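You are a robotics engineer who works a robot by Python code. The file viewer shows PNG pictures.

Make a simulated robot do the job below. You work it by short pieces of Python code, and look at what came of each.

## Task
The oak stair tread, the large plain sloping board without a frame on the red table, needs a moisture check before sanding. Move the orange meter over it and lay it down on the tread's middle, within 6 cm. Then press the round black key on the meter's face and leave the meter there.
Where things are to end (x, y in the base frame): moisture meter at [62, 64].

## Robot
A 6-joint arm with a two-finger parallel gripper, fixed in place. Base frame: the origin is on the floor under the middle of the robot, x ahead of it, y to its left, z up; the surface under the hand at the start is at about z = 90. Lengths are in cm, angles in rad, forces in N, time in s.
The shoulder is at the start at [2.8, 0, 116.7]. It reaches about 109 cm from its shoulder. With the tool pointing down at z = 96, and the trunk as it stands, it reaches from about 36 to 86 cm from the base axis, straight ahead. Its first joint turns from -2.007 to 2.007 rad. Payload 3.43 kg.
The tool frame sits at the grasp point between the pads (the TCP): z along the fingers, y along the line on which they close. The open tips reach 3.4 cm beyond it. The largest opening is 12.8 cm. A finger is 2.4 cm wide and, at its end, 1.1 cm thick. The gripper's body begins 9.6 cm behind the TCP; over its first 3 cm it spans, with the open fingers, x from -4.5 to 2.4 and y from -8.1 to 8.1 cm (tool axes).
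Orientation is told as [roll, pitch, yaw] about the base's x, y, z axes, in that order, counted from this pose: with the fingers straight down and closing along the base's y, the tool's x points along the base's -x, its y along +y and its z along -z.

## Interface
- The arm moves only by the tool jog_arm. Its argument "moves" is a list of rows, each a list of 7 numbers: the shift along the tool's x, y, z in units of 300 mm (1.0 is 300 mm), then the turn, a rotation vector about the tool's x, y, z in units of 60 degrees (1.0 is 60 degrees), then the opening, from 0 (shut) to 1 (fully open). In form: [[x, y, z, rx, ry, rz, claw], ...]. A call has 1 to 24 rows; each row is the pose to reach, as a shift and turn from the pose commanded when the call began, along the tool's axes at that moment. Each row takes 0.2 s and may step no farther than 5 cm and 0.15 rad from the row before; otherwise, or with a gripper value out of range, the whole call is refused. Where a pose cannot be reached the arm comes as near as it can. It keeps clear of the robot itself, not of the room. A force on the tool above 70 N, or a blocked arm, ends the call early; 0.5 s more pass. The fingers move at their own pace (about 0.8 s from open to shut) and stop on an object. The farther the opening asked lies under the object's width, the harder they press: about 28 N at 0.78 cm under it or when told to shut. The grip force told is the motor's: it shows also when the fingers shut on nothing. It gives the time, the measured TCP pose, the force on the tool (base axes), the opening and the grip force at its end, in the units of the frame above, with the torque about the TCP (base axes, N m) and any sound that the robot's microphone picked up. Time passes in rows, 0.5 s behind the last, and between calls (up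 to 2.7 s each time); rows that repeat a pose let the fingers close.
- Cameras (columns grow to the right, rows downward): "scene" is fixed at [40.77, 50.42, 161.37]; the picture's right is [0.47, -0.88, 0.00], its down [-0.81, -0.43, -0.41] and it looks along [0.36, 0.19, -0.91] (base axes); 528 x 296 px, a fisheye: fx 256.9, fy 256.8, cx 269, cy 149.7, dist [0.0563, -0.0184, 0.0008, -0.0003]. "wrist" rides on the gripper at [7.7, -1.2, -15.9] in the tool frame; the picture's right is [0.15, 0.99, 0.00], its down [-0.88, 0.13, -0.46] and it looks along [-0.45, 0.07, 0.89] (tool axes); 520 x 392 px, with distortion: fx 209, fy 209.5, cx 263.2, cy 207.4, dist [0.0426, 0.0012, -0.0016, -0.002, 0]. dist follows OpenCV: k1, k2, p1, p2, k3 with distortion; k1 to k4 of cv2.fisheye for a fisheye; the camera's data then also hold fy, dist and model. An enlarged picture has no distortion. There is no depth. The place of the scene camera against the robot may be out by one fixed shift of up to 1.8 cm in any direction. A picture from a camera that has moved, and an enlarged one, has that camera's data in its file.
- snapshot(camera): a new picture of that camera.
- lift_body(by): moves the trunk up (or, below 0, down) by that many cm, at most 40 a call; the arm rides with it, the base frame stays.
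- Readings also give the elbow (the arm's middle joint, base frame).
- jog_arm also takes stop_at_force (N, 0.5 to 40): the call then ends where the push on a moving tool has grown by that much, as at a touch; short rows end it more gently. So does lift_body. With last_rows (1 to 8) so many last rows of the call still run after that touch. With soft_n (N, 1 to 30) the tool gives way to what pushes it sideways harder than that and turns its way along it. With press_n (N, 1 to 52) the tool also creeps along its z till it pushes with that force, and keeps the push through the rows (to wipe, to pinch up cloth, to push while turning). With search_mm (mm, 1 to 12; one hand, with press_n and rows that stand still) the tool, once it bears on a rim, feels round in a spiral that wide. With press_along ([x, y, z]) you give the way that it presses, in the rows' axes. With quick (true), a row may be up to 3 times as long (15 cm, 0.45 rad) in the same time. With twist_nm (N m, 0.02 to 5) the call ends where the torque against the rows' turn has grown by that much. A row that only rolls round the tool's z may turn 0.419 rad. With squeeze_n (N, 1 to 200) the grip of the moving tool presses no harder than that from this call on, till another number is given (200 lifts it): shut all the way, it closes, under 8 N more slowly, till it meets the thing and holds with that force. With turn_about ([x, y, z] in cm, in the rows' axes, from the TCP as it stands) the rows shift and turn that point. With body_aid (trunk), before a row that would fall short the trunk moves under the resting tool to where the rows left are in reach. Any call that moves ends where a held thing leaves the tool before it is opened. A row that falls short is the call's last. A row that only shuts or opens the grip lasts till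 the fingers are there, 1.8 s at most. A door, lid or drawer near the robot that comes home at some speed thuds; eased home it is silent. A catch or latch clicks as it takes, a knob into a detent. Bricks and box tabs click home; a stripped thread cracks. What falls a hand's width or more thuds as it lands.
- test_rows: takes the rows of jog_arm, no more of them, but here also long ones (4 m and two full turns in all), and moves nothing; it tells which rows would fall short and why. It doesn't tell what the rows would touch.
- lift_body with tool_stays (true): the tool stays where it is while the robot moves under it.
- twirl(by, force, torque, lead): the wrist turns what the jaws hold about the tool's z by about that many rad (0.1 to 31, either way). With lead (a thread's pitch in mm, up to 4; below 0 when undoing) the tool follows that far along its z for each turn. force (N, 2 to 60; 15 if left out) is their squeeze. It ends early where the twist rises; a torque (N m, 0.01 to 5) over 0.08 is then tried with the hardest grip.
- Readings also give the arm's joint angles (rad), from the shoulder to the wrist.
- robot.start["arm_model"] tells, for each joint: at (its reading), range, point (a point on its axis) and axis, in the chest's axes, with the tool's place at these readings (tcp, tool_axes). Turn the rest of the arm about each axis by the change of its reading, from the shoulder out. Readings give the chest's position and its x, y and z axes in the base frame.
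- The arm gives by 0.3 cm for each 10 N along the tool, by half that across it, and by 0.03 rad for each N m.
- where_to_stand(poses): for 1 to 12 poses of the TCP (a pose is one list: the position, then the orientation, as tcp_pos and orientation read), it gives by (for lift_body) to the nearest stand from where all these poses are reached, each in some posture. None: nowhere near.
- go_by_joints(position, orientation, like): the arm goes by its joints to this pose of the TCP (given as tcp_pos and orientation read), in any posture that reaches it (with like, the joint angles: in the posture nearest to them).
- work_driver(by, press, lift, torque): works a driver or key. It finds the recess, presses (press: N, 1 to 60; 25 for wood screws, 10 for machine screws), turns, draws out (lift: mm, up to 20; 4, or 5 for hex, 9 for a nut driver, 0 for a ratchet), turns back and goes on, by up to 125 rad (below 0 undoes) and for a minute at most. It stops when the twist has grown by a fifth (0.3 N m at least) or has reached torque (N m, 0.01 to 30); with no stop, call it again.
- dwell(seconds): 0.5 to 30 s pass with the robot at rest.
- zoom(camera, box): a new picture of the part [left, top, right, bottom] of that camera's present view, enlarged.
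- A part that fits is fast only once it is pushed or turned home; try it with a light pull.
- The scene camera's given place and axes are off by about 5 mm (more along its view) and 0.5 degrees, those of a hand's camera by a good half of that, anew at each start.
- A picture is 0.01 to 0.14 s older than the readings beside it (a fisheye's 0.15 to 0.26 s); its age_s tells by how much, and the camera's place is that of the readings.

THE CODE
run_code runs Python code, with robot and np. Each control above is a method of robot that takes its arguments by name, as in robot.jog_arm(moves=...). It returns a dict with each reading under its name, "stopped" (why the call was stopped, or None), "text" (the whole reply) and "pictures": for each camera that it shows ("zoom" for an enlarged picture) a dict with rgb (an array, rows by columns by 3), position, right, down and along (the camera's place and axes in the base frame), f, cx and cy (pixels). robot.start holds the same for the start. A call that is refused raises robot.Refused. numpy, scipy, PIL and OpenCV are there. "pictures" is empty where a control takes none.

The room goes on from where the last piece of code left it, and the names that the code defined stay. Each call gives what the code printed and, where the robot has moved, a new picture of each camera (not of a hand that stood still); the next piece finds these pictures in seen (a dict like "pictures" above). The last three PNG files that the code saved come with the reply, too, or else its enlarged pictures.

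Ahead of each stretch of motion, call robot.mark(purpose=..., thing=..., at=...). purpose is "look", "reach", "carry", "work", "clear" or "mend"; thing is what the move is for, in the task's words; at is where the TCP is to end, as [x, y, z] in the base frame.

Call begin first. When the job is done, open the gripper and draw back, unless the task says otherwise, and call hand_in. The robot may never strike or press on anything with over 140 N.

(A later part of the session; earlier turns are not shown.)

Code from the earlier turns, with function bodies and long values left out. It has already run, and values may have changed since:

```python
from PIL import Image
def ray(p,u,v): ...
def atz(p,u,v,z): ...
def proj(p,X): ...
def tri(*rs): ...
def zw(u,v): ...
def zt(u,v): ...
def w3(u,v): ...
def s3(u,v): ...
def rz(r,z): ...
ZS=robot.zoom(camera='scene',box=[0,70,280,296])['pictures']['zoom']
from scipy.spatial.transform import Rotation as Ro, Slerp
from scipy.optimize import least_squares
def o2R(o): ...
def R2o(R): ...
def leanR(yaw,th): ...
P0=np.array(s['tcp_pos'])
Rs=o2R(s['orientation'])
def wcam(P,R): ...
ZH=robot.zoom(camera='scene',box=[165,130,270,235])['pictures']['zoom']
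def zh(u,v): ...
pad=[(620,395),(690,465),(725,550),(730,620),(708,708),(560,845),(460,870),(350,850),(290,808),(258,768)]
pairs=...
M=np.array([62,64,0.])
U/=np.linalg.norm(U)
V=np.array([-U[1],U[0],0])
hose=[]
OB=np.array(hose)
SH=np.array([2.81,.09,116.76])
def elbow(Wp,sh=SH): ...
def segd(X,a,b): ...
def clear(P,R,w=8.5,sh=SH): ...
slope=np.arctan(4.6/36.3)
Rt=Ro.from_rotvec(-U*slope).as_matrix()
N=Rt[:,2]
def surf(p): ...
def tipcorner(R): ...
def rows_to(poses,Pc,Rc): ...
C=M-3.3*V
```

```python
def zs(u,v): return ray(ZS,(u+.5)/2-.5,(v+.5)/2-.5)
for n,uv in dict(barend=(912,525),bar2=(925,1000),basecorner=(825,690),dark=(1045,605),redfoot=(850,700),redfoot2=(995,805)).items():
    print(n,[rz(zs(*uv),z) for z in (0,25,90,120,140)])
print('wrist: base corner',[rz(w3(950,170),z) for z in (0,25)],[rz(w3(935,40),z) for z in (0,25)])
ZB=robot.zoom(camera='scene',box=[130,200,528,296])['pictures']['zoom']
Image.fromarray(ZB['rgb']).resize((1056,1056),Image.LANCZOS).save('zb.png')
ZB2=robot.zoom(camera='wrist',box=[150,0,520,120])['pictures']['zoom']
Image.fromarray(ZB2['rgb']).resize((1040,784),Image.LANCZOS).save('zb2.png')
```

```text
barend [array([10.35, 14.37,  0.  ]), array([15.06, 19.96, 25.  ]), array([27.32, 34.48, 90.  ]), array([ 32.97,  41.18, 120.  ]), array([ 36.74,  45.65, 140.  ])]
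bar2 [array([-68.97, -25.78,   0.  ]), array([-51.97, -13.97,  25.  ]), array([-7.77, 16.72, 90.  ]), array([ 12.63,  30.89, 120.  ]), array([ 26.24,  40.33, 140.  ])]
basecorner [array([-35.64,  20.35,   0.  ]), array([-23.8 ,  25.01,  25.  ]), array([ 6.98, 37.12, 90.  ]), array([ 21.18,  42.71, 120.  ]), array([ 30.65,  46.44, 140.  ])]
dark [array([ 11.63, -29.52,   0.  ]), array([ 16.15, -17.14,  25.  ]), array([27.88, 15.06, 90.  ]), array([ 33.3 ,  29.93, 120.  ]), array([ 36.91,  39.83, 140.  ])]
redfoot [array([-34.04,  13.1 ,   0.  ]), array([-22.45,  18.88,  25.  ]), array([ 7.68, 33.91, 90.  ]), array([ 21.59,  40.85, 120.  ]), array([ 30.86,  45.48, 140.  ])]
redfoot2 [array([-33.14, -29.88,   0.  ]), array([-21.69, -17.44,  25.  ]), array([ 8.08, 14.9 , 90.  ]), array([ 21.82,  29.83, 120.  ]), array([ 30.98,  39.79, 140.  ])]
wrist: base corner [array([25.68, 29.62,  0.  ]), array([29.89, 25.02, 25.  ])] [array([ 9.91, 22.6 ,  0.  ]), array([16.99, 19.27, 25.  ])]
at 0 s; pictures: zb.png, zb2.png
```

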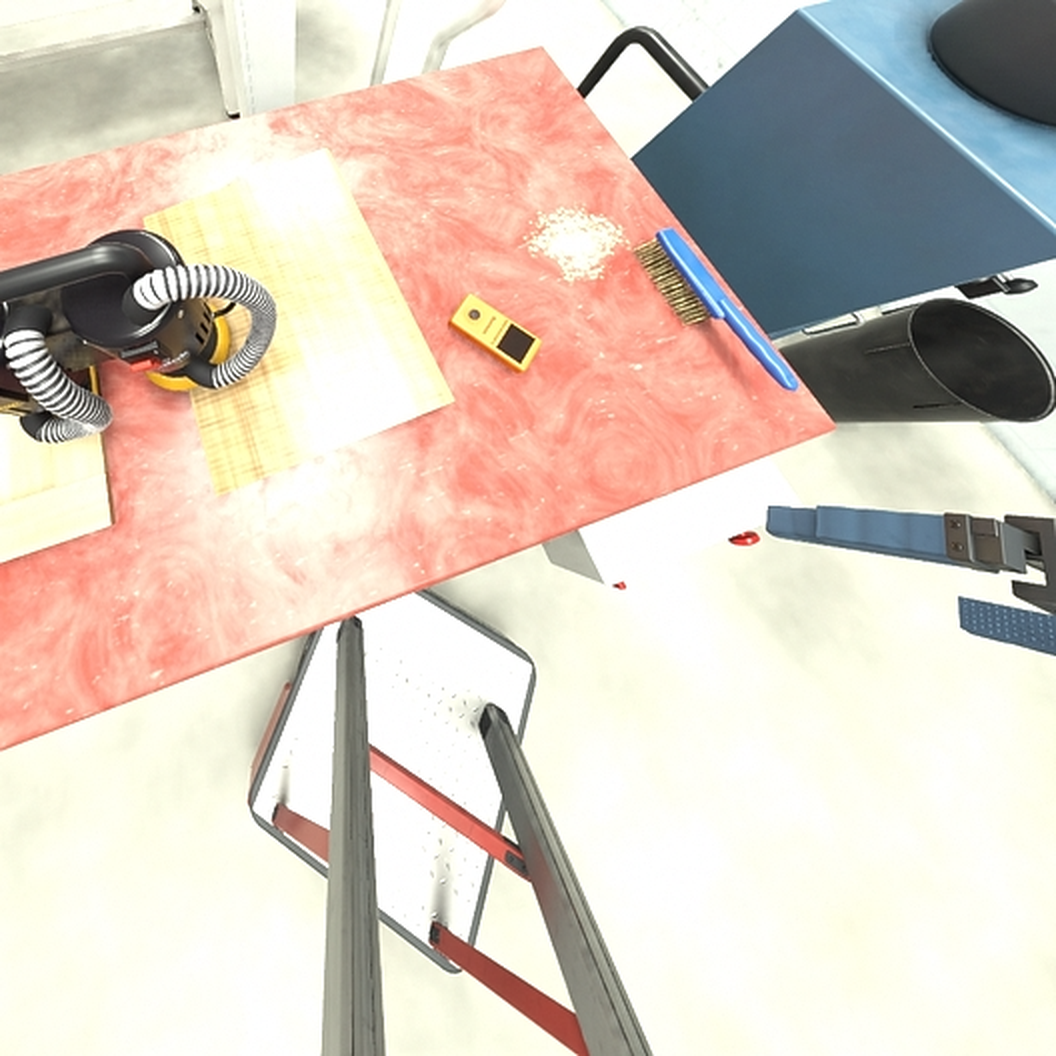

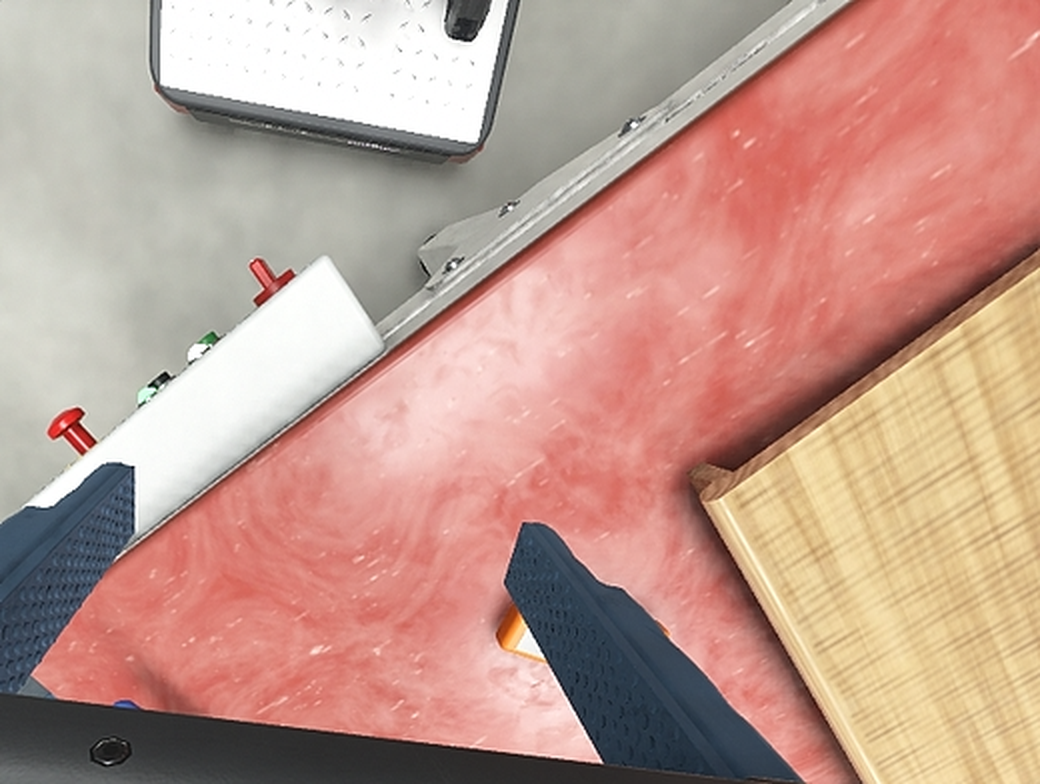

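```python
st={'P':P0.copy(),'R':Rs.copy(),'g':1.0}
def upd(r):
    st['P']=np.array(r['tcp_pos'],float);st['R']=o2R(r['orientation']);print(r['text'])
def path(P1,R1,g1,ctrl=(),n=None,vmax=4.0,wmax=.135,P=None,R=None,g=None):
    P=st['P'] if P is None else P;R=st['R'] if R is None else R;g=st['g'] if g is None else g
    pts=[P]+[np.array(c,float) for c in ctrl]+[np.array(P1,float)];rv=Ro.from_matrix(R.T@R1).as_rotvec()
    def bez(t):
        q=list(pts)
        while len(q)>1:q=[a*(1-t)+b*t for a,b in zip(q,q[1:])]
        return q[0]
    for k in range(n or 3,25):
        w=np.minimum(np.minimum(np.arange(1,k+1),np.arange(k,0,-1))/3.,1);T=np.cumsum(w)/w.sum()
        out=[(bez(t),R@Ro.from_rotvec(rv*t).as_matrix(),g+(g1-g)*t) for t in T]
        Q=np.array([P]+[o[0] for o in out])
        if np.linalg.norm(np.diff(Q,axis=0),axis=1).max()<=vmax and np.diff(np.r_[0,T]).max()*np.linalg.norm(rv)<=wmax:return out
    raise Exception('too long')
def run(poses,**kw):
    rows=[[float(x) for x in r[:6]]+[float(min(1,max(0,r[6])))] for r in rows_to(poses,st['P'],st['R'])]
    r=robot.jog_arm(moves=rows,**kw);st['g']=poses[-1][2];upd(r);return r
WP=np.array([70.5,16.5,114.]);pp=path(WP,leanR(80,40),1.0,ctrl=[(65,9,121)])
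t=robot.test_rows(moves=rows_to(pp,st['P'],st['R']))['text'];print(len(pp),t)
if t.startswith('every'):
    robot.mark(purpose='reach',thing='orange moisture meter',at=[72.7,28.2,94.0])
    r=run(pp)
```

```text
14 every row is in reach
time: 3.3
tcp_pos: [70.38, 16.43, 114.12]
orientation: [0.003, -0.697, 1.392]
force: [-0.7, 0.4, 0.5]
torque: [0.01, 0.0, 0.0]
grip_width: 12.78
gripper_force: 0.1
joint angles: [-0.009, 0.569, 0.0, 1.504, 0.799, 1.08, -1.778]
elbow: [28.75, 0.35, 149.98]
joints allow a turn about the tool's z of: [4.712, -1.222]
trunk travel left (down, up): [-68.2, 10.8]
chest position: [2.81, 0.09, 116.75]
chest axes: [[1.0, 0.0, 0.0], [0.0, 1.0, 0.0], [0.0, 0.0, 1.0]]
at 3 s; pictures: scene, wrist
```

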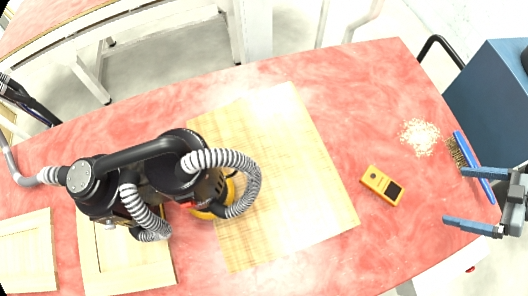

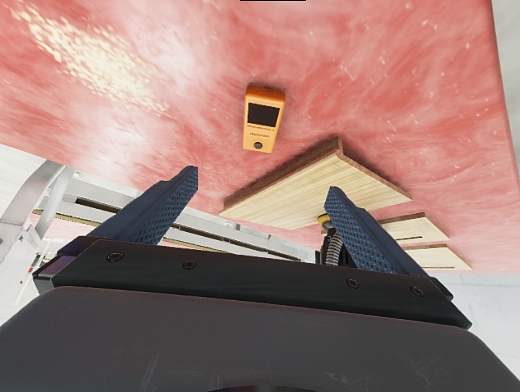

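```python
W1=seen['wrist'];S1=seen['scene'];P1=st['P'].copy();R1=st['R'].copy()
def zoom(cam,box,name,k=2):
    p=robot.zoom(camera=cam,box=box)['pictures']['zoom'];h,w=p['rgb'].shape[:2]
    Image.fromarray(p['rgb']).resize((w*k,h*k),Image.LANCZOS).save(name);return p
def r2(p,u,v): return ray(p,(u+.5)/2-.5,(v+.5)/2-.5)
A1=zoom('wrist',[210,78,316,158],'a1.png')
A2=zoom('wrist',[280,195,380,270],'a2.png')
A3=zoom('scene',[350,155,414,215],'a3.png')
```

```text
at 3 s; pictures: a1.png, a2.png, a3.png
```

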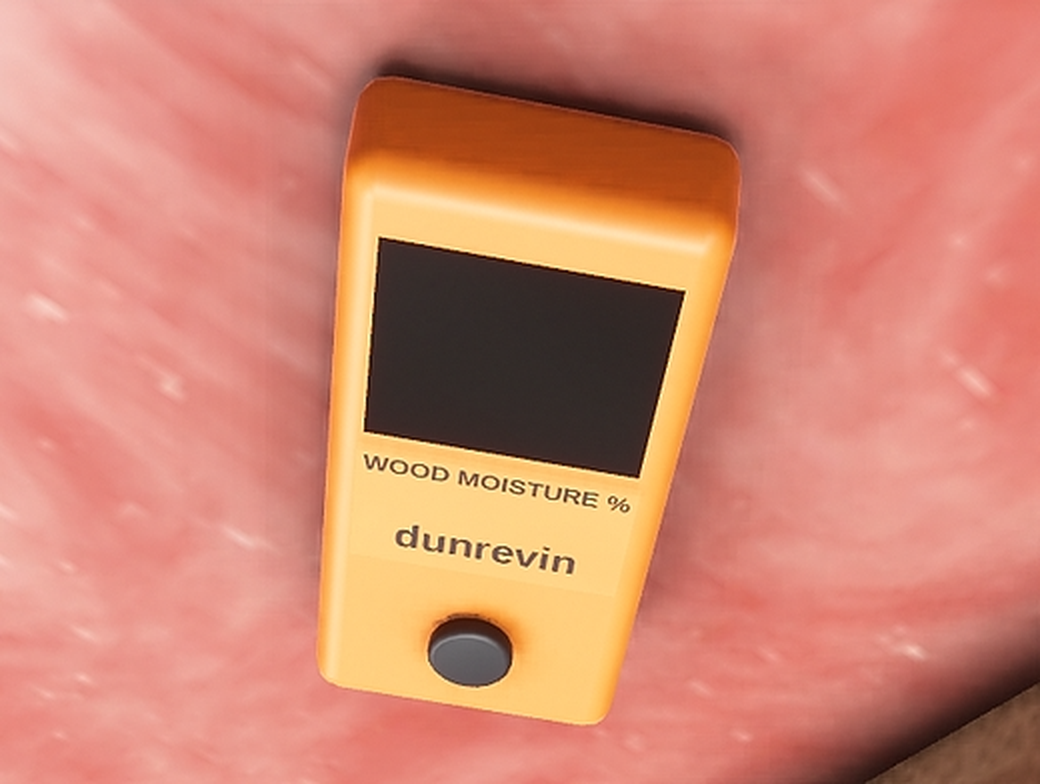

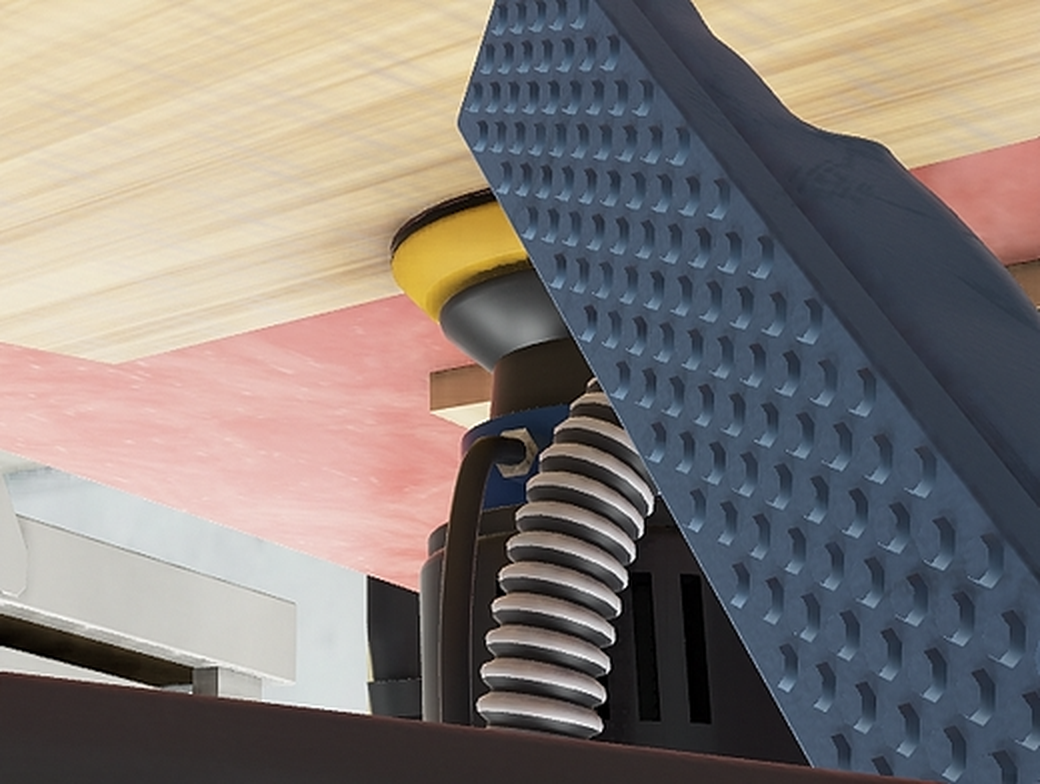

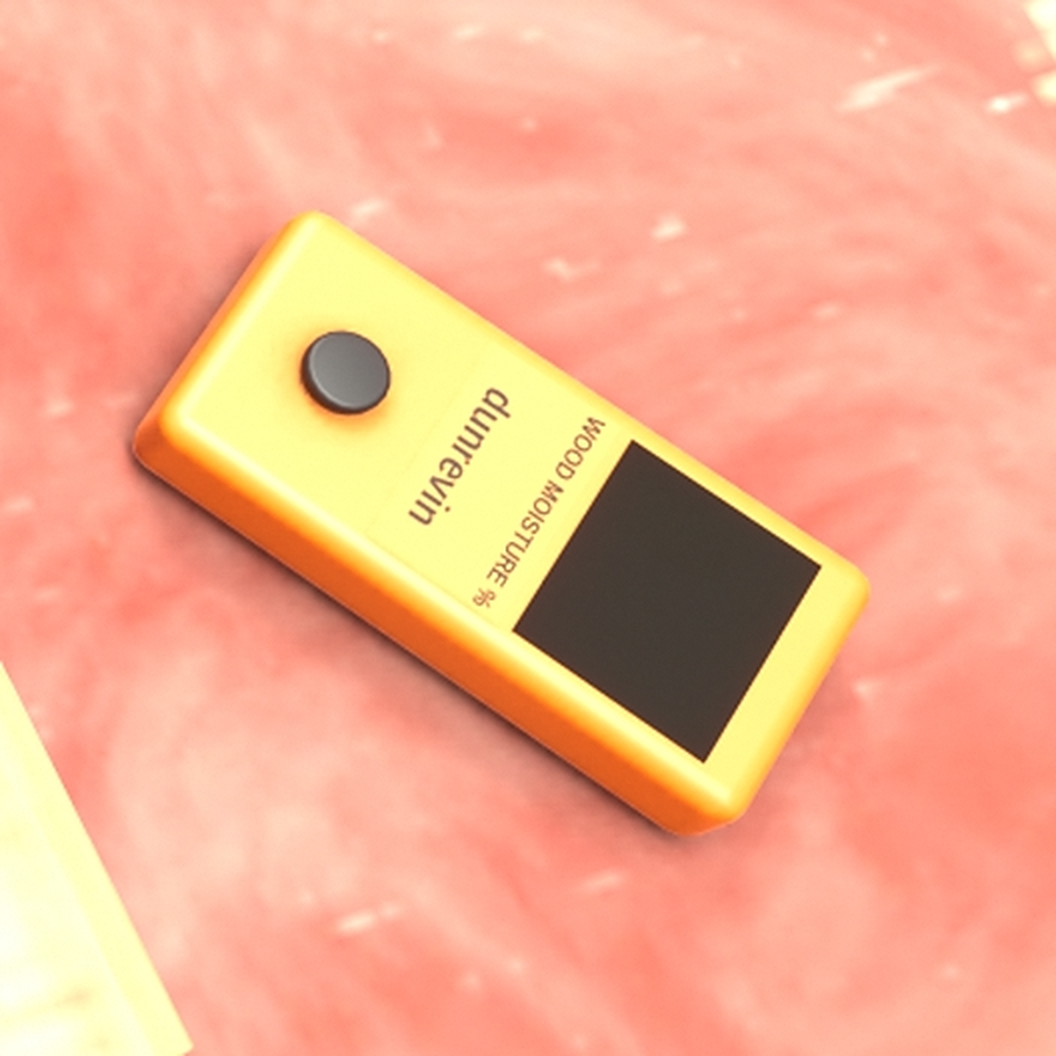

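```python
dw=[(379,237),(685,291),(640,477),(364,431)];ds=[(821,566),(704,763),(513,630),(633,440)]
D=[]
for a,b in zip(dw,ds):
    X,e=tri(r2(A1,*a),r2(A3,*b));D.append(X);print(X,e)
D=np.array(D)
print('key',tri(r2(A1,470,659),r2(A3,350,370)))
for z in (92.5,93,93.5):
    Qw=np.array([rz(r2(A1,*a),z) for a in dw]);Qs=np.array([rz(r2(A3,*a),z) for a in ds])
    for Q in(Qw,Qs):
        ax=Q[3]-Q[0]+Q[2]-Q[1]
        print(z,Q.mean(0),np.linalg.norm(Q-np.roll(Q,1,0),axis=1),np.degrees(np.arctan2(ax[1],ax[0])))
print('d',tri(r2(A2,115,364),zt(122,250)))
print('nut',tri(r2(A2,515,452),zh(634,458)))
for a,b in pairs:
    (o,d1),(o,d2)=zh(*a),zh(*b);ang=np.arccos(d1@d2);d=d1+d2;d/=np.linalg.norm(d)
    cl=np.array([(540,715),(548,640),(563,575),(578,520),(600,460),(625,410)],float)
    res=[tri((o,d),r2(A2,*(cl[i]*(1-t)+cl[i+1]*t))) for i in range(5) for t in np.linspace(0,1,8)]
    X,e=min(res,key=lambda q:q[1][0]);print(X,e,round(np.linalg.norm(X-o)*ang,2))
A4=zoom('wrist',[210,110,420,260],'a4.png')
```

```text
[75.18 24.18 93.31] [0.16, 0.16]
[70.19 25.17 93.26] [0.22, 0.22]
[71.01 29.32 93.23] [0.2, 0.2]
[76.   28.31 93.28] [0.17, 0.17]
key (array([74.55, 34.04, 93.6 ]), [0.17, 0.17])
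92.5 [73.4  27.57 92.5 ] [4.32 5.19 4.31 5.21] 78.90775899601378
92.5 [73.26 26.46 92.5 ] [4.27 5.22 4.29 5.2 ] 78.90896639414926
93 [73.32 27.1  93.  ] [4.25 5.1  4.23 5.12] 78.9077589960138
93 [73.02 26.63 93.  ] [4.24 5.18 4.26 5.17] 78.90896639414918
93.5 [73.24 26.63 93.5 ] [4.17 5.01 4.16 5.03] 78.90775899601375
93.5 [72.79 26.8  93.5 ] [4.21 5.14 4.22 5.13] 78.90896639414918
d (array([64.76, 93.61, 91.65]), [0.31, 0.31])
nut (array([ 53.02,  69.17, 101.39]), [0.42, 0.42])
[ 50.06  77.86 103.64] [0.01, 0.01] 4.52
[ 52.09  73.57 108.94] [0.17, 0.17] 4.28
[ 53.4   70.15 109.73] [0.71, 0.71] 4.19
[ 54.21  67.32 110.28] [0.87, 0.87] 4.0
[ 54.71  64.26 110.71] [0.65, 0.65] 3.81
[ 54.62  61.55 110.35] [0.0, 0.0] 3.21
[ 53.93  61.   106.78] [0.03, 0.03] 3.28
[ 52.28  61.16 102.62] [0.0, 0.0] 3.26
[ 50.7   61.96 101.8 ] [1.24, 1.24] 3.14
[ 49.53  63.01 101.28] [2.09, 2.09] 3.15
[ 48.38  64.8  100.62] [2.73, 2.73] 3.04
at 3 s; pictures: a4.png
```

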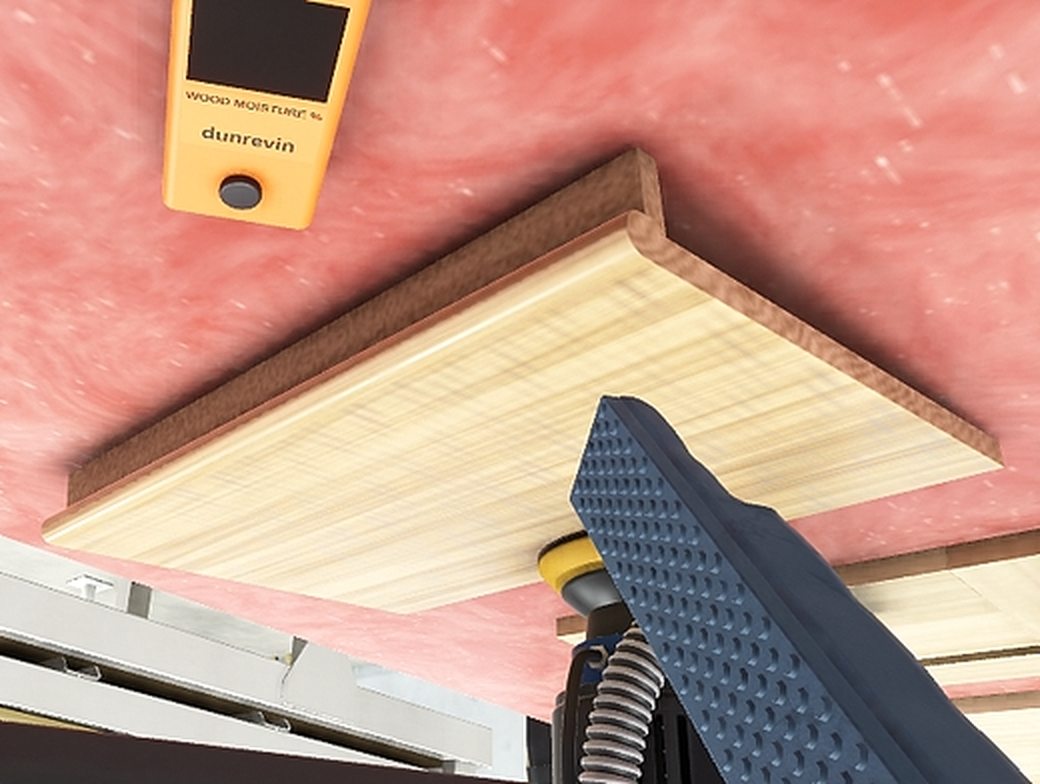

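```python
print('foot',tri(r2(A4,637,148),zw(577,381)))
ct,e=tri(r2(A4,1002,466),zt(311,962));print('c',ct,e)
print('c bottom',tri(r2(A4,999,438),(ct,N)))
print('b top',tri(r2(A4,640,253),zw(611,421)))
print('a top',tri(r2(A4,52,545),zw(840,960)))
yaw=78.9;a=np.array([np.cos(np.radians(yaw)),np.sin(np.radians(yaw)),0]);b=np.array([-a[1],a[0],0]);Dc=D.mean(0)
def loc(X): return np.array([(X-Dc)@a,(X-Dc)@b,X[2]])
for n,uv,z in (('far end',(470,706),93.1),('left',(331,420),92.8),('right',(675,470),92.8),('near bottom',(560,105),90.2),('near bottom',(560,105),90.0),('near top',(545,190),92.7)):
    print(n,loc(rz(r2(A1,*uv),z)))
for n,uv,z in (('key end',(215,325),92.7),('disp end',(810,705),93),('far side',(590,393),93.1),('near side bottom',(400,645),90.2)):
    print(n,loc(rz(r2(A3,*uv),z)))
print('key',loc(np.array([74.55,34.04,93.6])))
# fingertip check of the hand camera
for n,uv,y in (('R+',(604,395),6.39),('R-',(570,499),6.39)):
    o,d=r2(A4,*uv);o=R1.T@(o-P1);d=R1.T@d;print(n,o+d*(y-o[1])/d[1],o+d*(3.4-o[2])/d[2])
A5=zoom('wrist',[160,130,370,260],'a5.png')
```

```text
foot (array([58.84, 35.17, 89.79]), [0.05, 0.05])
c [32.5  57.54 91.9 ] [0.45, 0.45]
c bottom (array([32.78, 57.47, 90.19]), [0.13, 0.13])
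b top (array([59.18, 34.37, 95.63]), [0.04, 0.04])
a top (array([91.69, 70.66, 95.73]), [0.08, 0.08])
far end [ 9.73  0.   93.1 ]
left [ 2.59 -3.34 92.8 ]
right [ 2.41  3.03 92.8 ]
near bottom [-2.5  -0.05 90.2 ]
near bottom [-2.34 -0.05 90.  ]
near top [-2.91 -0.14 92.7 ]
key end [ 9.98  0.6  92.7 ]
disp end [-3.37  0.23 93.  ]
far side [ 3.19 -2.83 93.1 ]
near side bottom [ 3.08  3.05 90.2 ]
key [ 7.44 -0.02 93.6 ]
R+ [1.05 6.39 3.71] [1.15 6.27 3.4 ]
R- [-1.33  6.39  3.79] [-1.15  6.24  3.4 ]
at 3 s; pictures: a5.png
```

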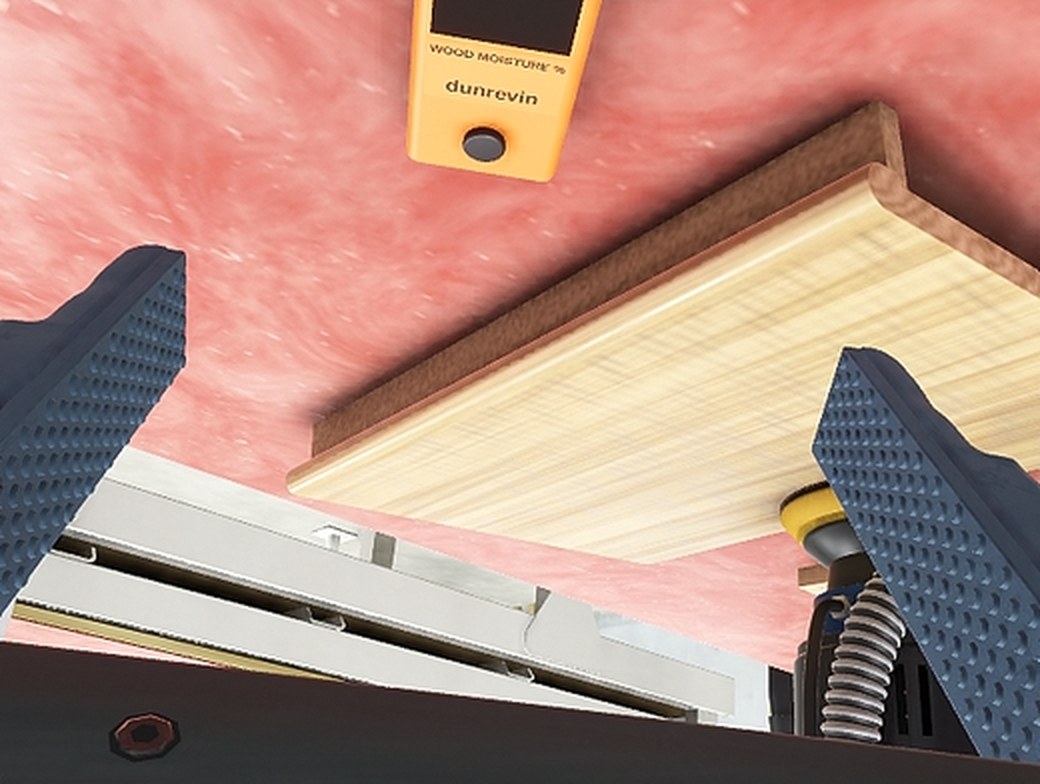

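```python
Cm=np.array([73.88,30.3,90.]);Rg=leanR(78.9,40);Pg=Cm-2.2*a+[0,0,3.95]
pp=path(Pg,Rg,0.72,ctrl=[Pg-7*Rg[:,2]+[0,0,2]],vmax=3.5)
robot.mark(purpose='reach',thing='orange moisture meter',at=[float(x) for x in Pg])
r=run(pp)
B1=zoom('wrist',[170,130,370,280],'b1.png')
B2=zoom('scene',[335,135,445,245],'b2.png')
```

```text
time: 5.8
tcp_pos: [73.61, 28.19, 94.02]
orientation: [-0.003, -0.696, 1.38]
force: [0.4, 0.3, -0.7]
torque: [-0.01, 0.01, 0.01]
grip_width: 9.23
gripper_force: 0.1
joint angles: [-0.182, 0.906, 0.0, 1.429, 0.993, 0.792, -1.92]
elbow: [37.54, 6.11, 139.1]
joints allow a turn about the tool's z of: [4.887, -1.047]
trunk travel left (down, up): [-68.2, 10.8]
chest position: [2.81, 0.09, 116.75]
chest axes: [[1.0, 0.0, 0.0], [0.0, 1.0, 0.0], [0.0, 0.0, 1.0]]
at 6 s; pictures: scene, wrist, b1.png, b2.png
```

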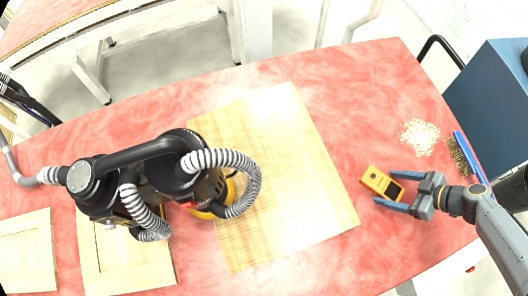

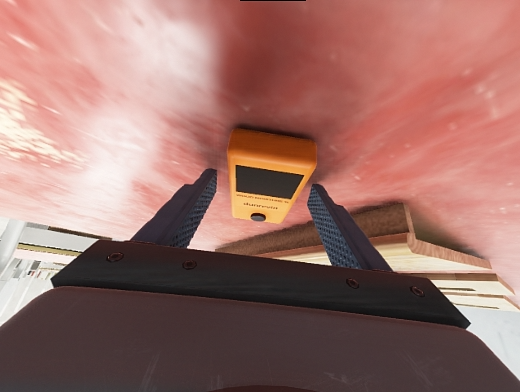

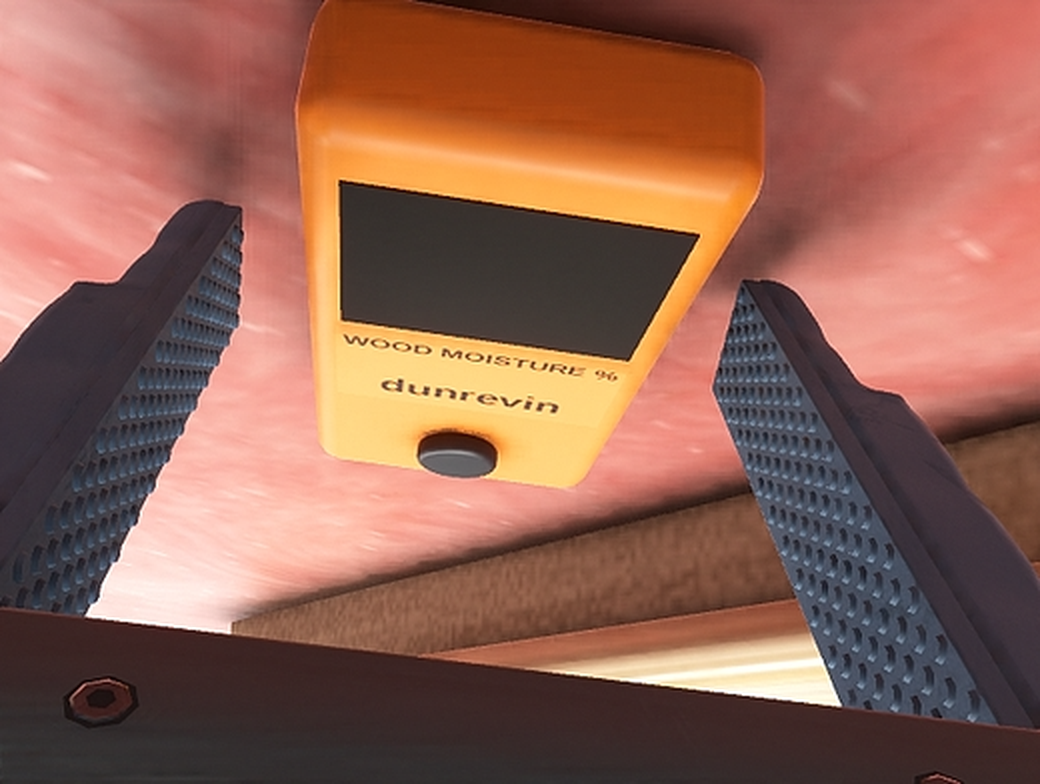

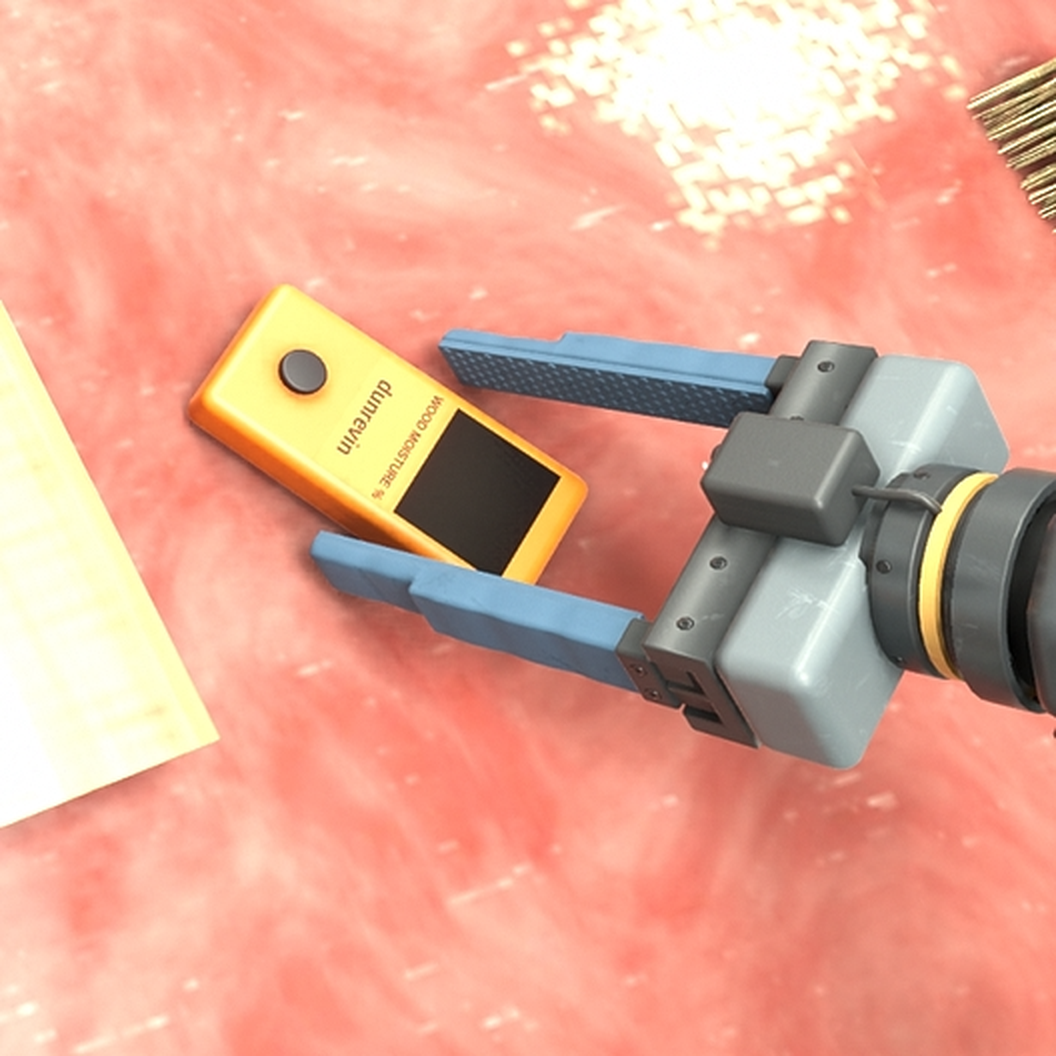

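```python
db=[(339,180),(700,235),(629,361),(341,320)]
D2=np.array([tri(r2(A1,*p),r2(B1,*q))[0] for p,q in zip(dw,db)]);print(D2,st['R'].T@(D2.mean(0)-st['P']))
print('key',tri(r2(A1,470,659),r2(B1,457,462)))
robot.mark(purpose='reach',thing='orange moisture meter',at=[float(x) for x in st['P']])
r=robot.jog_arm(moves=[[0,0,0,0,0,0,0.0]]);st['g']=0.0;upd(r)
Pg=st['P'].copy();Rg=st['R'].copy()
B3=zoom('wrist',[170,120,370,270],'b3.png')
```

```text
[[75.52 24.91 92.55]
 [70.43 25.88 92.59]
 [71.25 30.08 92.61]
 [76.34 29.1  92.59]] [1.48 0.09 0.63]
key (array([74.84, 34.92, 92.97]), [0.01, 0.01])
time: 7.2
tcp_pos: [73.61, 28.2, 94.0]
orientation: [-0.003, -0.695, 1.379]
force: [-0.8, 0.2, -0.9]
mean force: [0.12, 0.17, -0.22]
torque: [-0.04, 0.06, 0.02]
grip_width: 6.56
gripper_force: 28.3
joint angles: [-0.183, 0.906, 0.0, 1.429, 0.99, 0.792, -1.916]
elbow: [37.74, 6.46, 139.36]
joints allow a turn about the tool's z of: [4.887, -1.047]
trunk travel left (down, up): [-68.2, 10.8]
chest position: [2.82, 0.1, 116.75]
chest axes: [[1.0, 0.0, -0.0001], [0.0, 1.0, -0.0001], [0.0001, 0.0001, 1.0]]
at 7 s; pictures: scene, wrist, b3.png
```

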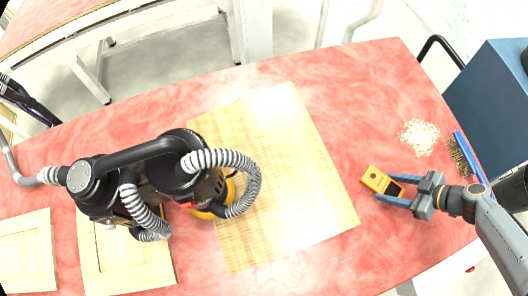

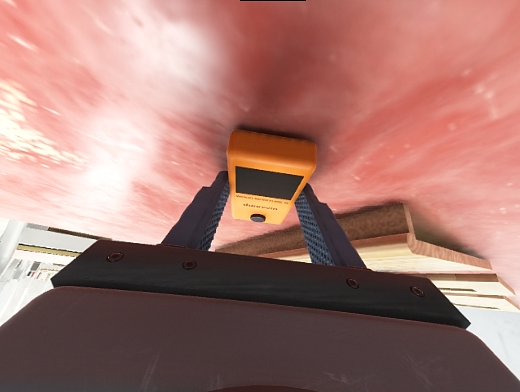

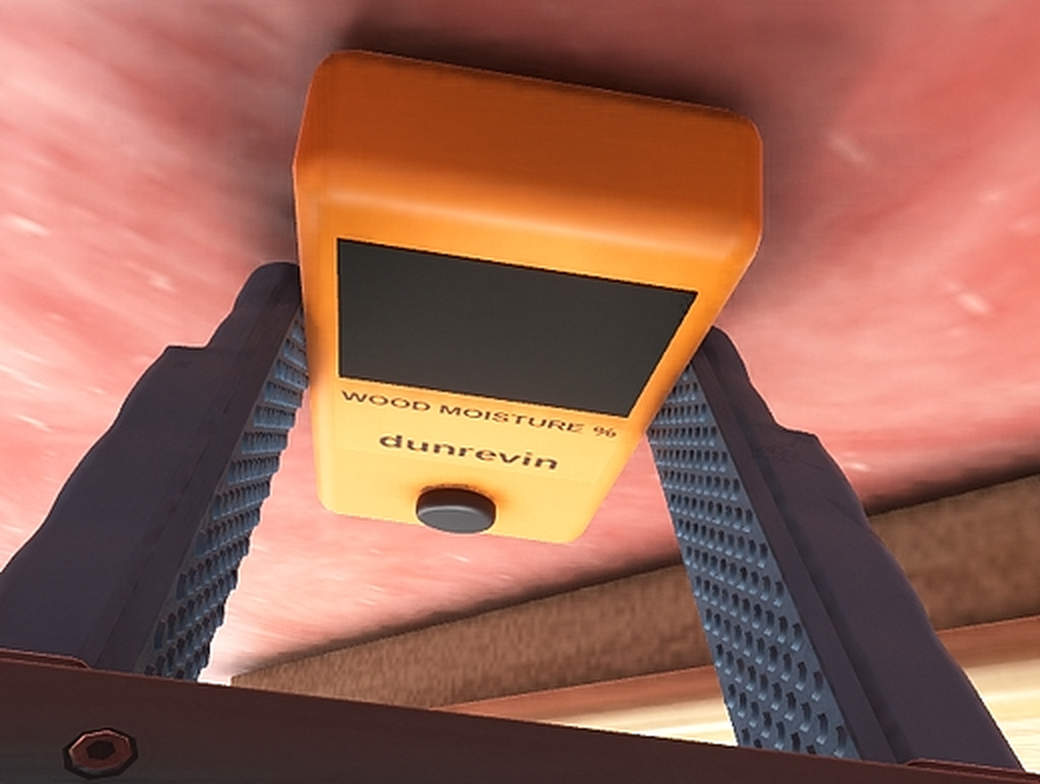

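```python
def toolpt(p,uv,axis,val):
    o,d=r2(p,*uv);o=Rg.T@(o+np.array([.2,1.0,0])-Pg);d=Rg.T@d;return o+d*(val-o[axis])/d[axis]
for n,uv,x in (('tipL',(443,335),-1.2),('tipR',(320,532),-1.2),('rail1',(805,343),-2.0),('rail2',(643,645),-2.0),('house1',(972,365),-2.8),('house2',(795,700),-2.8),('house3',(850,770),2.8)):
    print(n,toolpt(B2,uv,0,x))
hose=[]
for dia in (3.15,3.3):
    L=[]
    for p,q in pairs:
        (o,d1),(o,d2)=zh(*p),zh(*q);ang=np.arccos(d1@d2);d=d1+d2;d/=np.linalg.norm(d);L.append(o+d*dia/ang)
    for i in range(len(L)-1):
        for t in np.linspace(0,1,6): hose.append(list(L[i]*(1-t)+L[i+1]*t)+[1.7])
for z in np.arange(96,120,2): hose.append([48.2,73.2,z,7.0])
for z in np.arange(101,116,1): hose.append([55.5,67,z,1.2])
OB=np.array(hose)
def clear(P,R,w=8.5,sh=SH):
    X=(OB[:,:3]-P)@R;out=[]
    for lo,hi in (([-1.3,-w/2-1.8,-9.6],[1.3,w/2+1.8,3.4]),([-2.4,-7.3,-12.6],[2.4,7.3,-9.6]),([-4.5,-2,-13],[0,2,-9.6]),([-3.3,-7.3,-17],[3.3,7.3,-12.3])):
        out.append((np.linalg.norm(np.maximum(np.maximum(np.array(lo)-X,X-np.array(hi)),0),axis=1)-OB[:,3]).min())
    Wp=P-25.1*R[:,2]
    out.append((segd(OB[:,:3],P-18*R[:,2],Wp)-OB[:,3]-5).min())
    out.append((segd(OB[:,:3],elbow(Wp,sh),Wp)-OB[:,3]-6).min())
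    return np.array(out),np.linalg.norm(Wp-sh)
slope=np.radians(6.7);Rt=Ro.from_rotvec(-U*slope).as_matrix();N=Rt[:,2]
def surf(p): return 93.8-np.tan(slope)*((np.array([p[0],p[1],0])-M)@V)
Cm=np.array([74.0,30.8,89.9]);Ct=Rg.T@(Cm-Pg)
def place(du,dv,myaw):
    C=M+du*U+dv*V;C[2]=surf(C);R=Rt@Ro.from_euler('z',myaw-78.9,degrees=True).as_matrix()@Rg
    return C,C-R@Ct,R
for du,dv in ((0,-2),(-.5,-2.7),(0,-3)):
  for myaw in (95,102,110):
    C,P,R=place(du,dv,myaw);aa=Rt@np.array([np.cos(np.radians(myaw)),np.sin(np.radians(myaw)),0]);K=C+N*3.1+aa*4.1
    c1,r1=clear(P,R);o=[]
    for th,yw,roll in ((40,myaw,0),(40,112,25),(35,108,30),(35,105,45)):
        Rk=Rt@leanR(yw,th)@Ro.from_rotvec([0,0,-np.radians(roll)]).as_matrix();c,r_=clear(K-Rk@tipcorner(Rk),Rk,0);o.append((round(float(c.min()),1),round(float(r_),1)))
    print(du,dv,myaw,round(c1.min(),1),round(r1,1),o)
```

```text
tipL [-1.2  -5.15  3.48]
tipR [-1.2   4.93  3.35]
rail1 [-2.   -6.38 -9.3 ]
rail2 [-2.    6.41 -9.47]
house1 [ -2.8   -5.7  -14.47]
house2 [ -2.8    7.28 -14.39]
house3 [  2.8    6.03 -13.76]
0 -2 95 3.6 75.8 [(-1.5, 78.7), (3.5, 83.9), (2.4, 83.5), (1.8, 82.4)]
0 -2 102 4.3 77.8 [(-0.7, 80.1), (3.2, 83.5), (2.1, 83.1), (1.3, 82.0)]
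0 -2 110 5.0 80.2 [(0.4, 81.8), (2.9, 83.0), (1.8, 82.5), (0.8, 81.5)]
-0.5 -2.7 95 4.1 75.4 [(-0.7, 78.4), (4.1, 83.5), (3.1, 83.1), (2.0, 82.0)]
-0.5 -2.7 102 4.7 77.4 [(0.2, 79.7), (3.6, 83.1), (2.6, 82.7), (1.6, 81.6)]
-0.5 -2.7 110 5.4 79.9 [(1.2, 81.4), (3.1, 82.6), (2.1, 82.1), (1.1, 81.1)]
0 -3 95 4.5 76.0 [(-0.6, 78.9), (4.5, 84.1), (3.4, 83.6), (2.6, 82.5)]
0 -3 102 5.1 78.0 [(0.3, 80.3), (4.2, 83.6), (3.1, 83.2), (2.1, 82.1)]
0 -3 110 5.8 80.5 [(1.3, 82.0), (3.6, 83.1), (2.6, 82.7), (1.6, 81.6)]
at 7 s; pictures: none, as the robot has not moved
```

```python
Cp,Pp,Rp=place(-.5,-2.7,100);print(Cp,Pp,R2o(Rp))
Ph=Pp+1.6*N
pp=path(Ph,Rp,0.0,ctrl=[Pg+[0,0,13],Pg+[0,4,15],Ph+[1,-2,9]],vmax=4.2,n=16)
corn=np.array([Rg.T@(Cm+i*6.6*a+j*3.3*b-Pg) for i in(-1,1) for j in(-1,1)])
ok=True
for P,R,g in pp:
    Q=P+corn@R.T;h=[q[2]-surf(q) for q in Q if (q*[1,1,0]-M)@V>-21]
    c,rr=clear(P,R,6.6);print(P,round(min(h),1) if h else None,round(c.min(),1),round(rr,1))
    if (h and min(h)<1.4) or c.min()<3: ok=False
t=robot.test_rows(moves=rows_to(pp,st['P'],st['R']))['text'];print(t,ok)
if ok and t.startswith('every'):
    robot.mark(purpose='carry',thing='orange moisture meter',at=[float(x) for x in Pp])
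    r=run(pp)
    C1=zoom('wrist',[170,120,370,270],'c1.png')
    C2=zoom('scene',[215,115,345,245],'c2.png')
```

```text
[63.68 61.83 94.12] [63.89 59.59 98.44] [-0.09 -0.6   1.8 ]
[73.61 28.21 95.2 ] None 32.9 68.9
[73.6  28.35 97.39] None 32.3 69.1
[ 73.52  28.87 100.18] None 31.4 69.5
[ 73.32  29.86 102.43] None 30.0 70.0
[ 72.95  31.38 104.2 ] None 28.3 70.4
[ 72.41  33.44 105.54] 4.9 26.2 70.8
[ 71.68  36.01 106.46] 6.1 23.6 71.3
[ 70.78  39.05 107.01] 6.5 20.6 71.8
[ 69.72  42.44 107.19] 6.9 17.3 72.4
[ 68.56  46.05 107.  ] 7.1 13.8 73.1
[ 67.35  49.7  106.44] 6.8 10.4 73.9
[ 66.17  53.16 105.5 ] 6.2 7.7 74.8
[ 65.1   56.19 104.14] 5.2 5.8 75.6
[ 64.25  58.49 102.33] 3.7 4.7 76.4
[ 63.87  59.45 100.85] 2.4 4.5 76.7
[ 63.75  59.72 100.03] 1.6 4.6 76.9
every row is in reach True
time: 10.8
tcp_pos: [63.53, 59.71, 100.02]
orientation: [-0.093, -0.608, 1.807]
force: [-0.1, 0.4, -1.5]
torque: [-0.02, -0.07, 0.01]
grip_width: 6.56
gripper_force: 28.0
joint angles: [-0.632, 0.995, 0.0, 1.052, 0.696, 0.867, -1.546]
elbow: [33.08, 22.27, 136.1]
joints allow a turn about the tool's z of: [4.538, -1.396]
trunk travel left (down, up): [-68.2, 10.8]
chest position: [2.81, 0.1, 116.75]
chest axes: [[1.0, 0.0, 0.0], [0.0, 1.0, -0.0001], [0.0, 0.0001, 1.0]]
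at 11 s; pictures: scene, wrist, c1.png, c2.png
```

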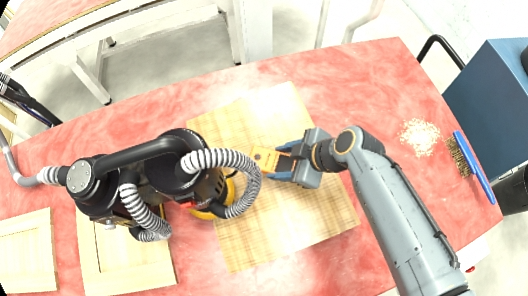

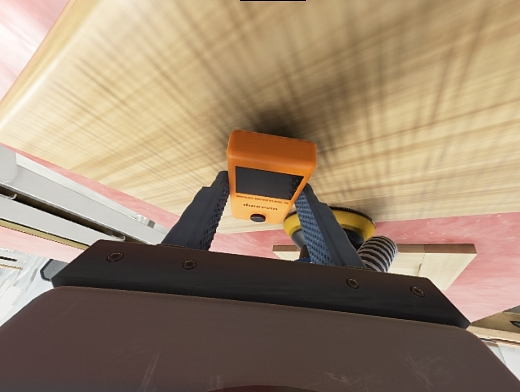

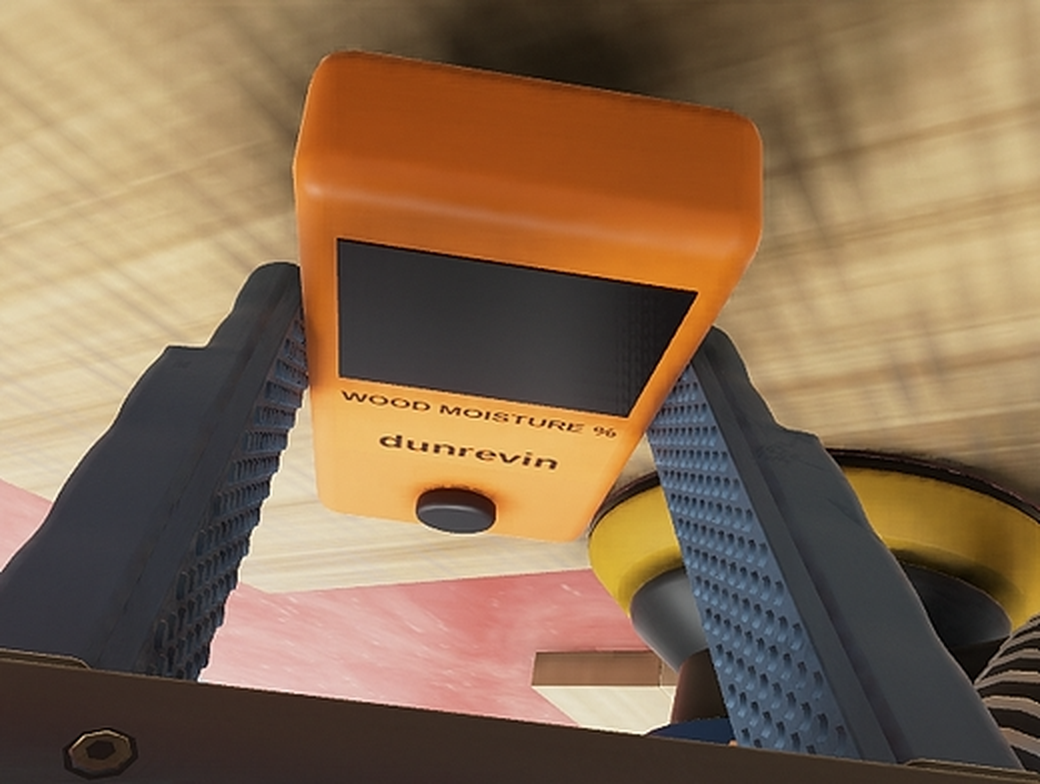

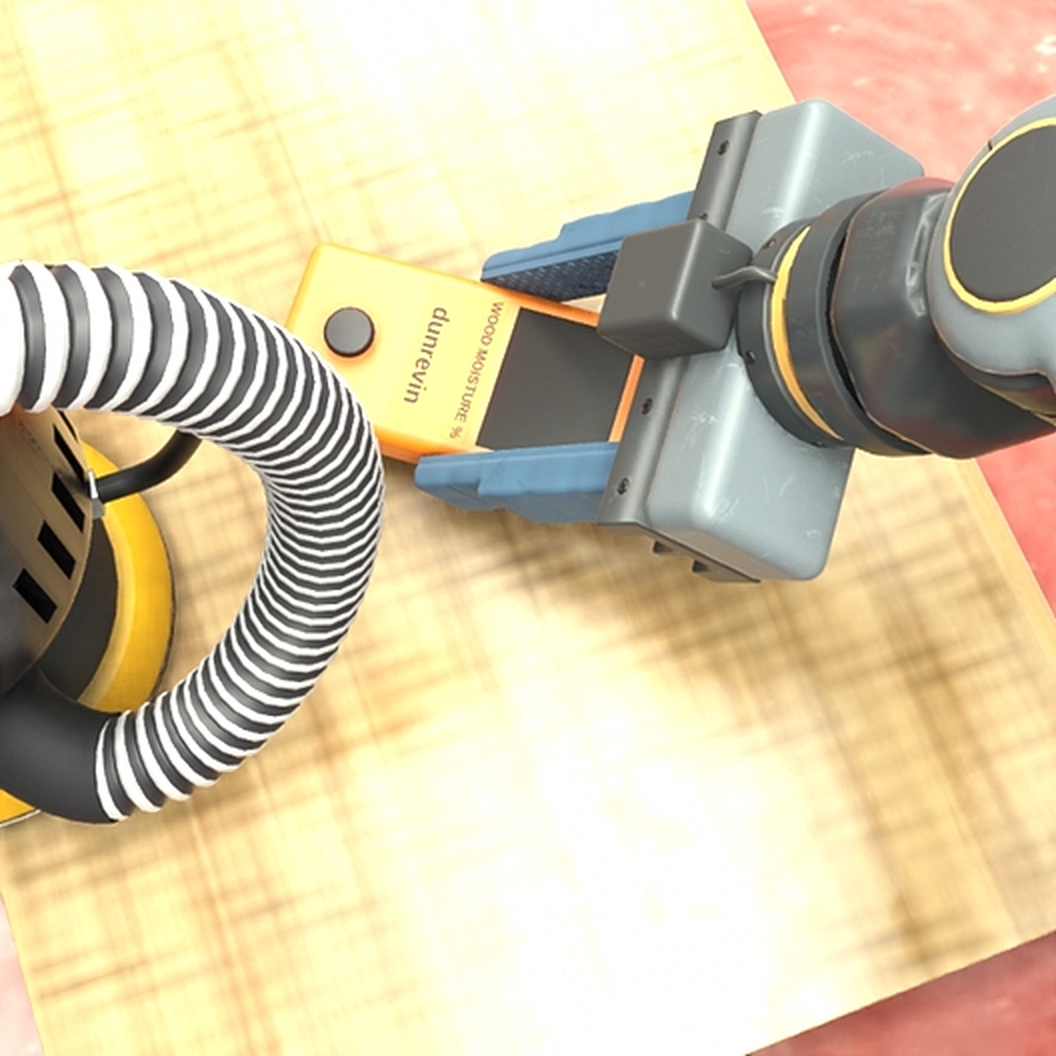

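```python
robot.mark(purpose='carry',thing='orange moisture meter',at=[float(x) for x in Pp])
pp=[(st['P']-N*d,st['R'],0.0) for d in (.4,.8,1.1,1.3,1.5,1.7,1.9,2.1,2.3,2.5,2.7)]
r=run(pp,stop_at_force=3.5);print(r['stopped'])
C1=zoom('wrist',[170,120,370,270],'c1.png')
C2=zoom('scene',[235,125,315,205],'c2.png')
```

```text
time: 13.2
tcp_pos: [63.82, 59.55, 98.27]
orientation: [-0.093, -0.607, 1.805]
force: [0.8, -0.5, -2.2]
torque: [-0.06, 0.01, -0.01]
grip_width: 6.56
gripper_force: 27.6
joint angles: [-0.628, 1.018, 0.0, 1.052, 0.709, 0.853, -1.566]
elbow: [33.6, 22.32, 135.38]
joints allow a turn about the tool's z of: [4.538, -1.396]
trunk travel left (down, up): [-68.2, 10.8]
chest position: [2.82, 0.11, 116.75]
chest axes: [[1.0, 0.0, -0.0001], [0.0, 1.0, -0.0002], [0.0001, 0.0002, 1.0]]
stopped in row 9: the force on the tool changed by as much as was asked; the commanded pose now lies on the row's line, as far along as the tool got
stopped in row 9: the force on the tool changed by as much as was asked; the commanded pose now lies on the row's line, as far along as the tool got
at 13 s; pictures: scene, wrist, c1.png, c2.png
```

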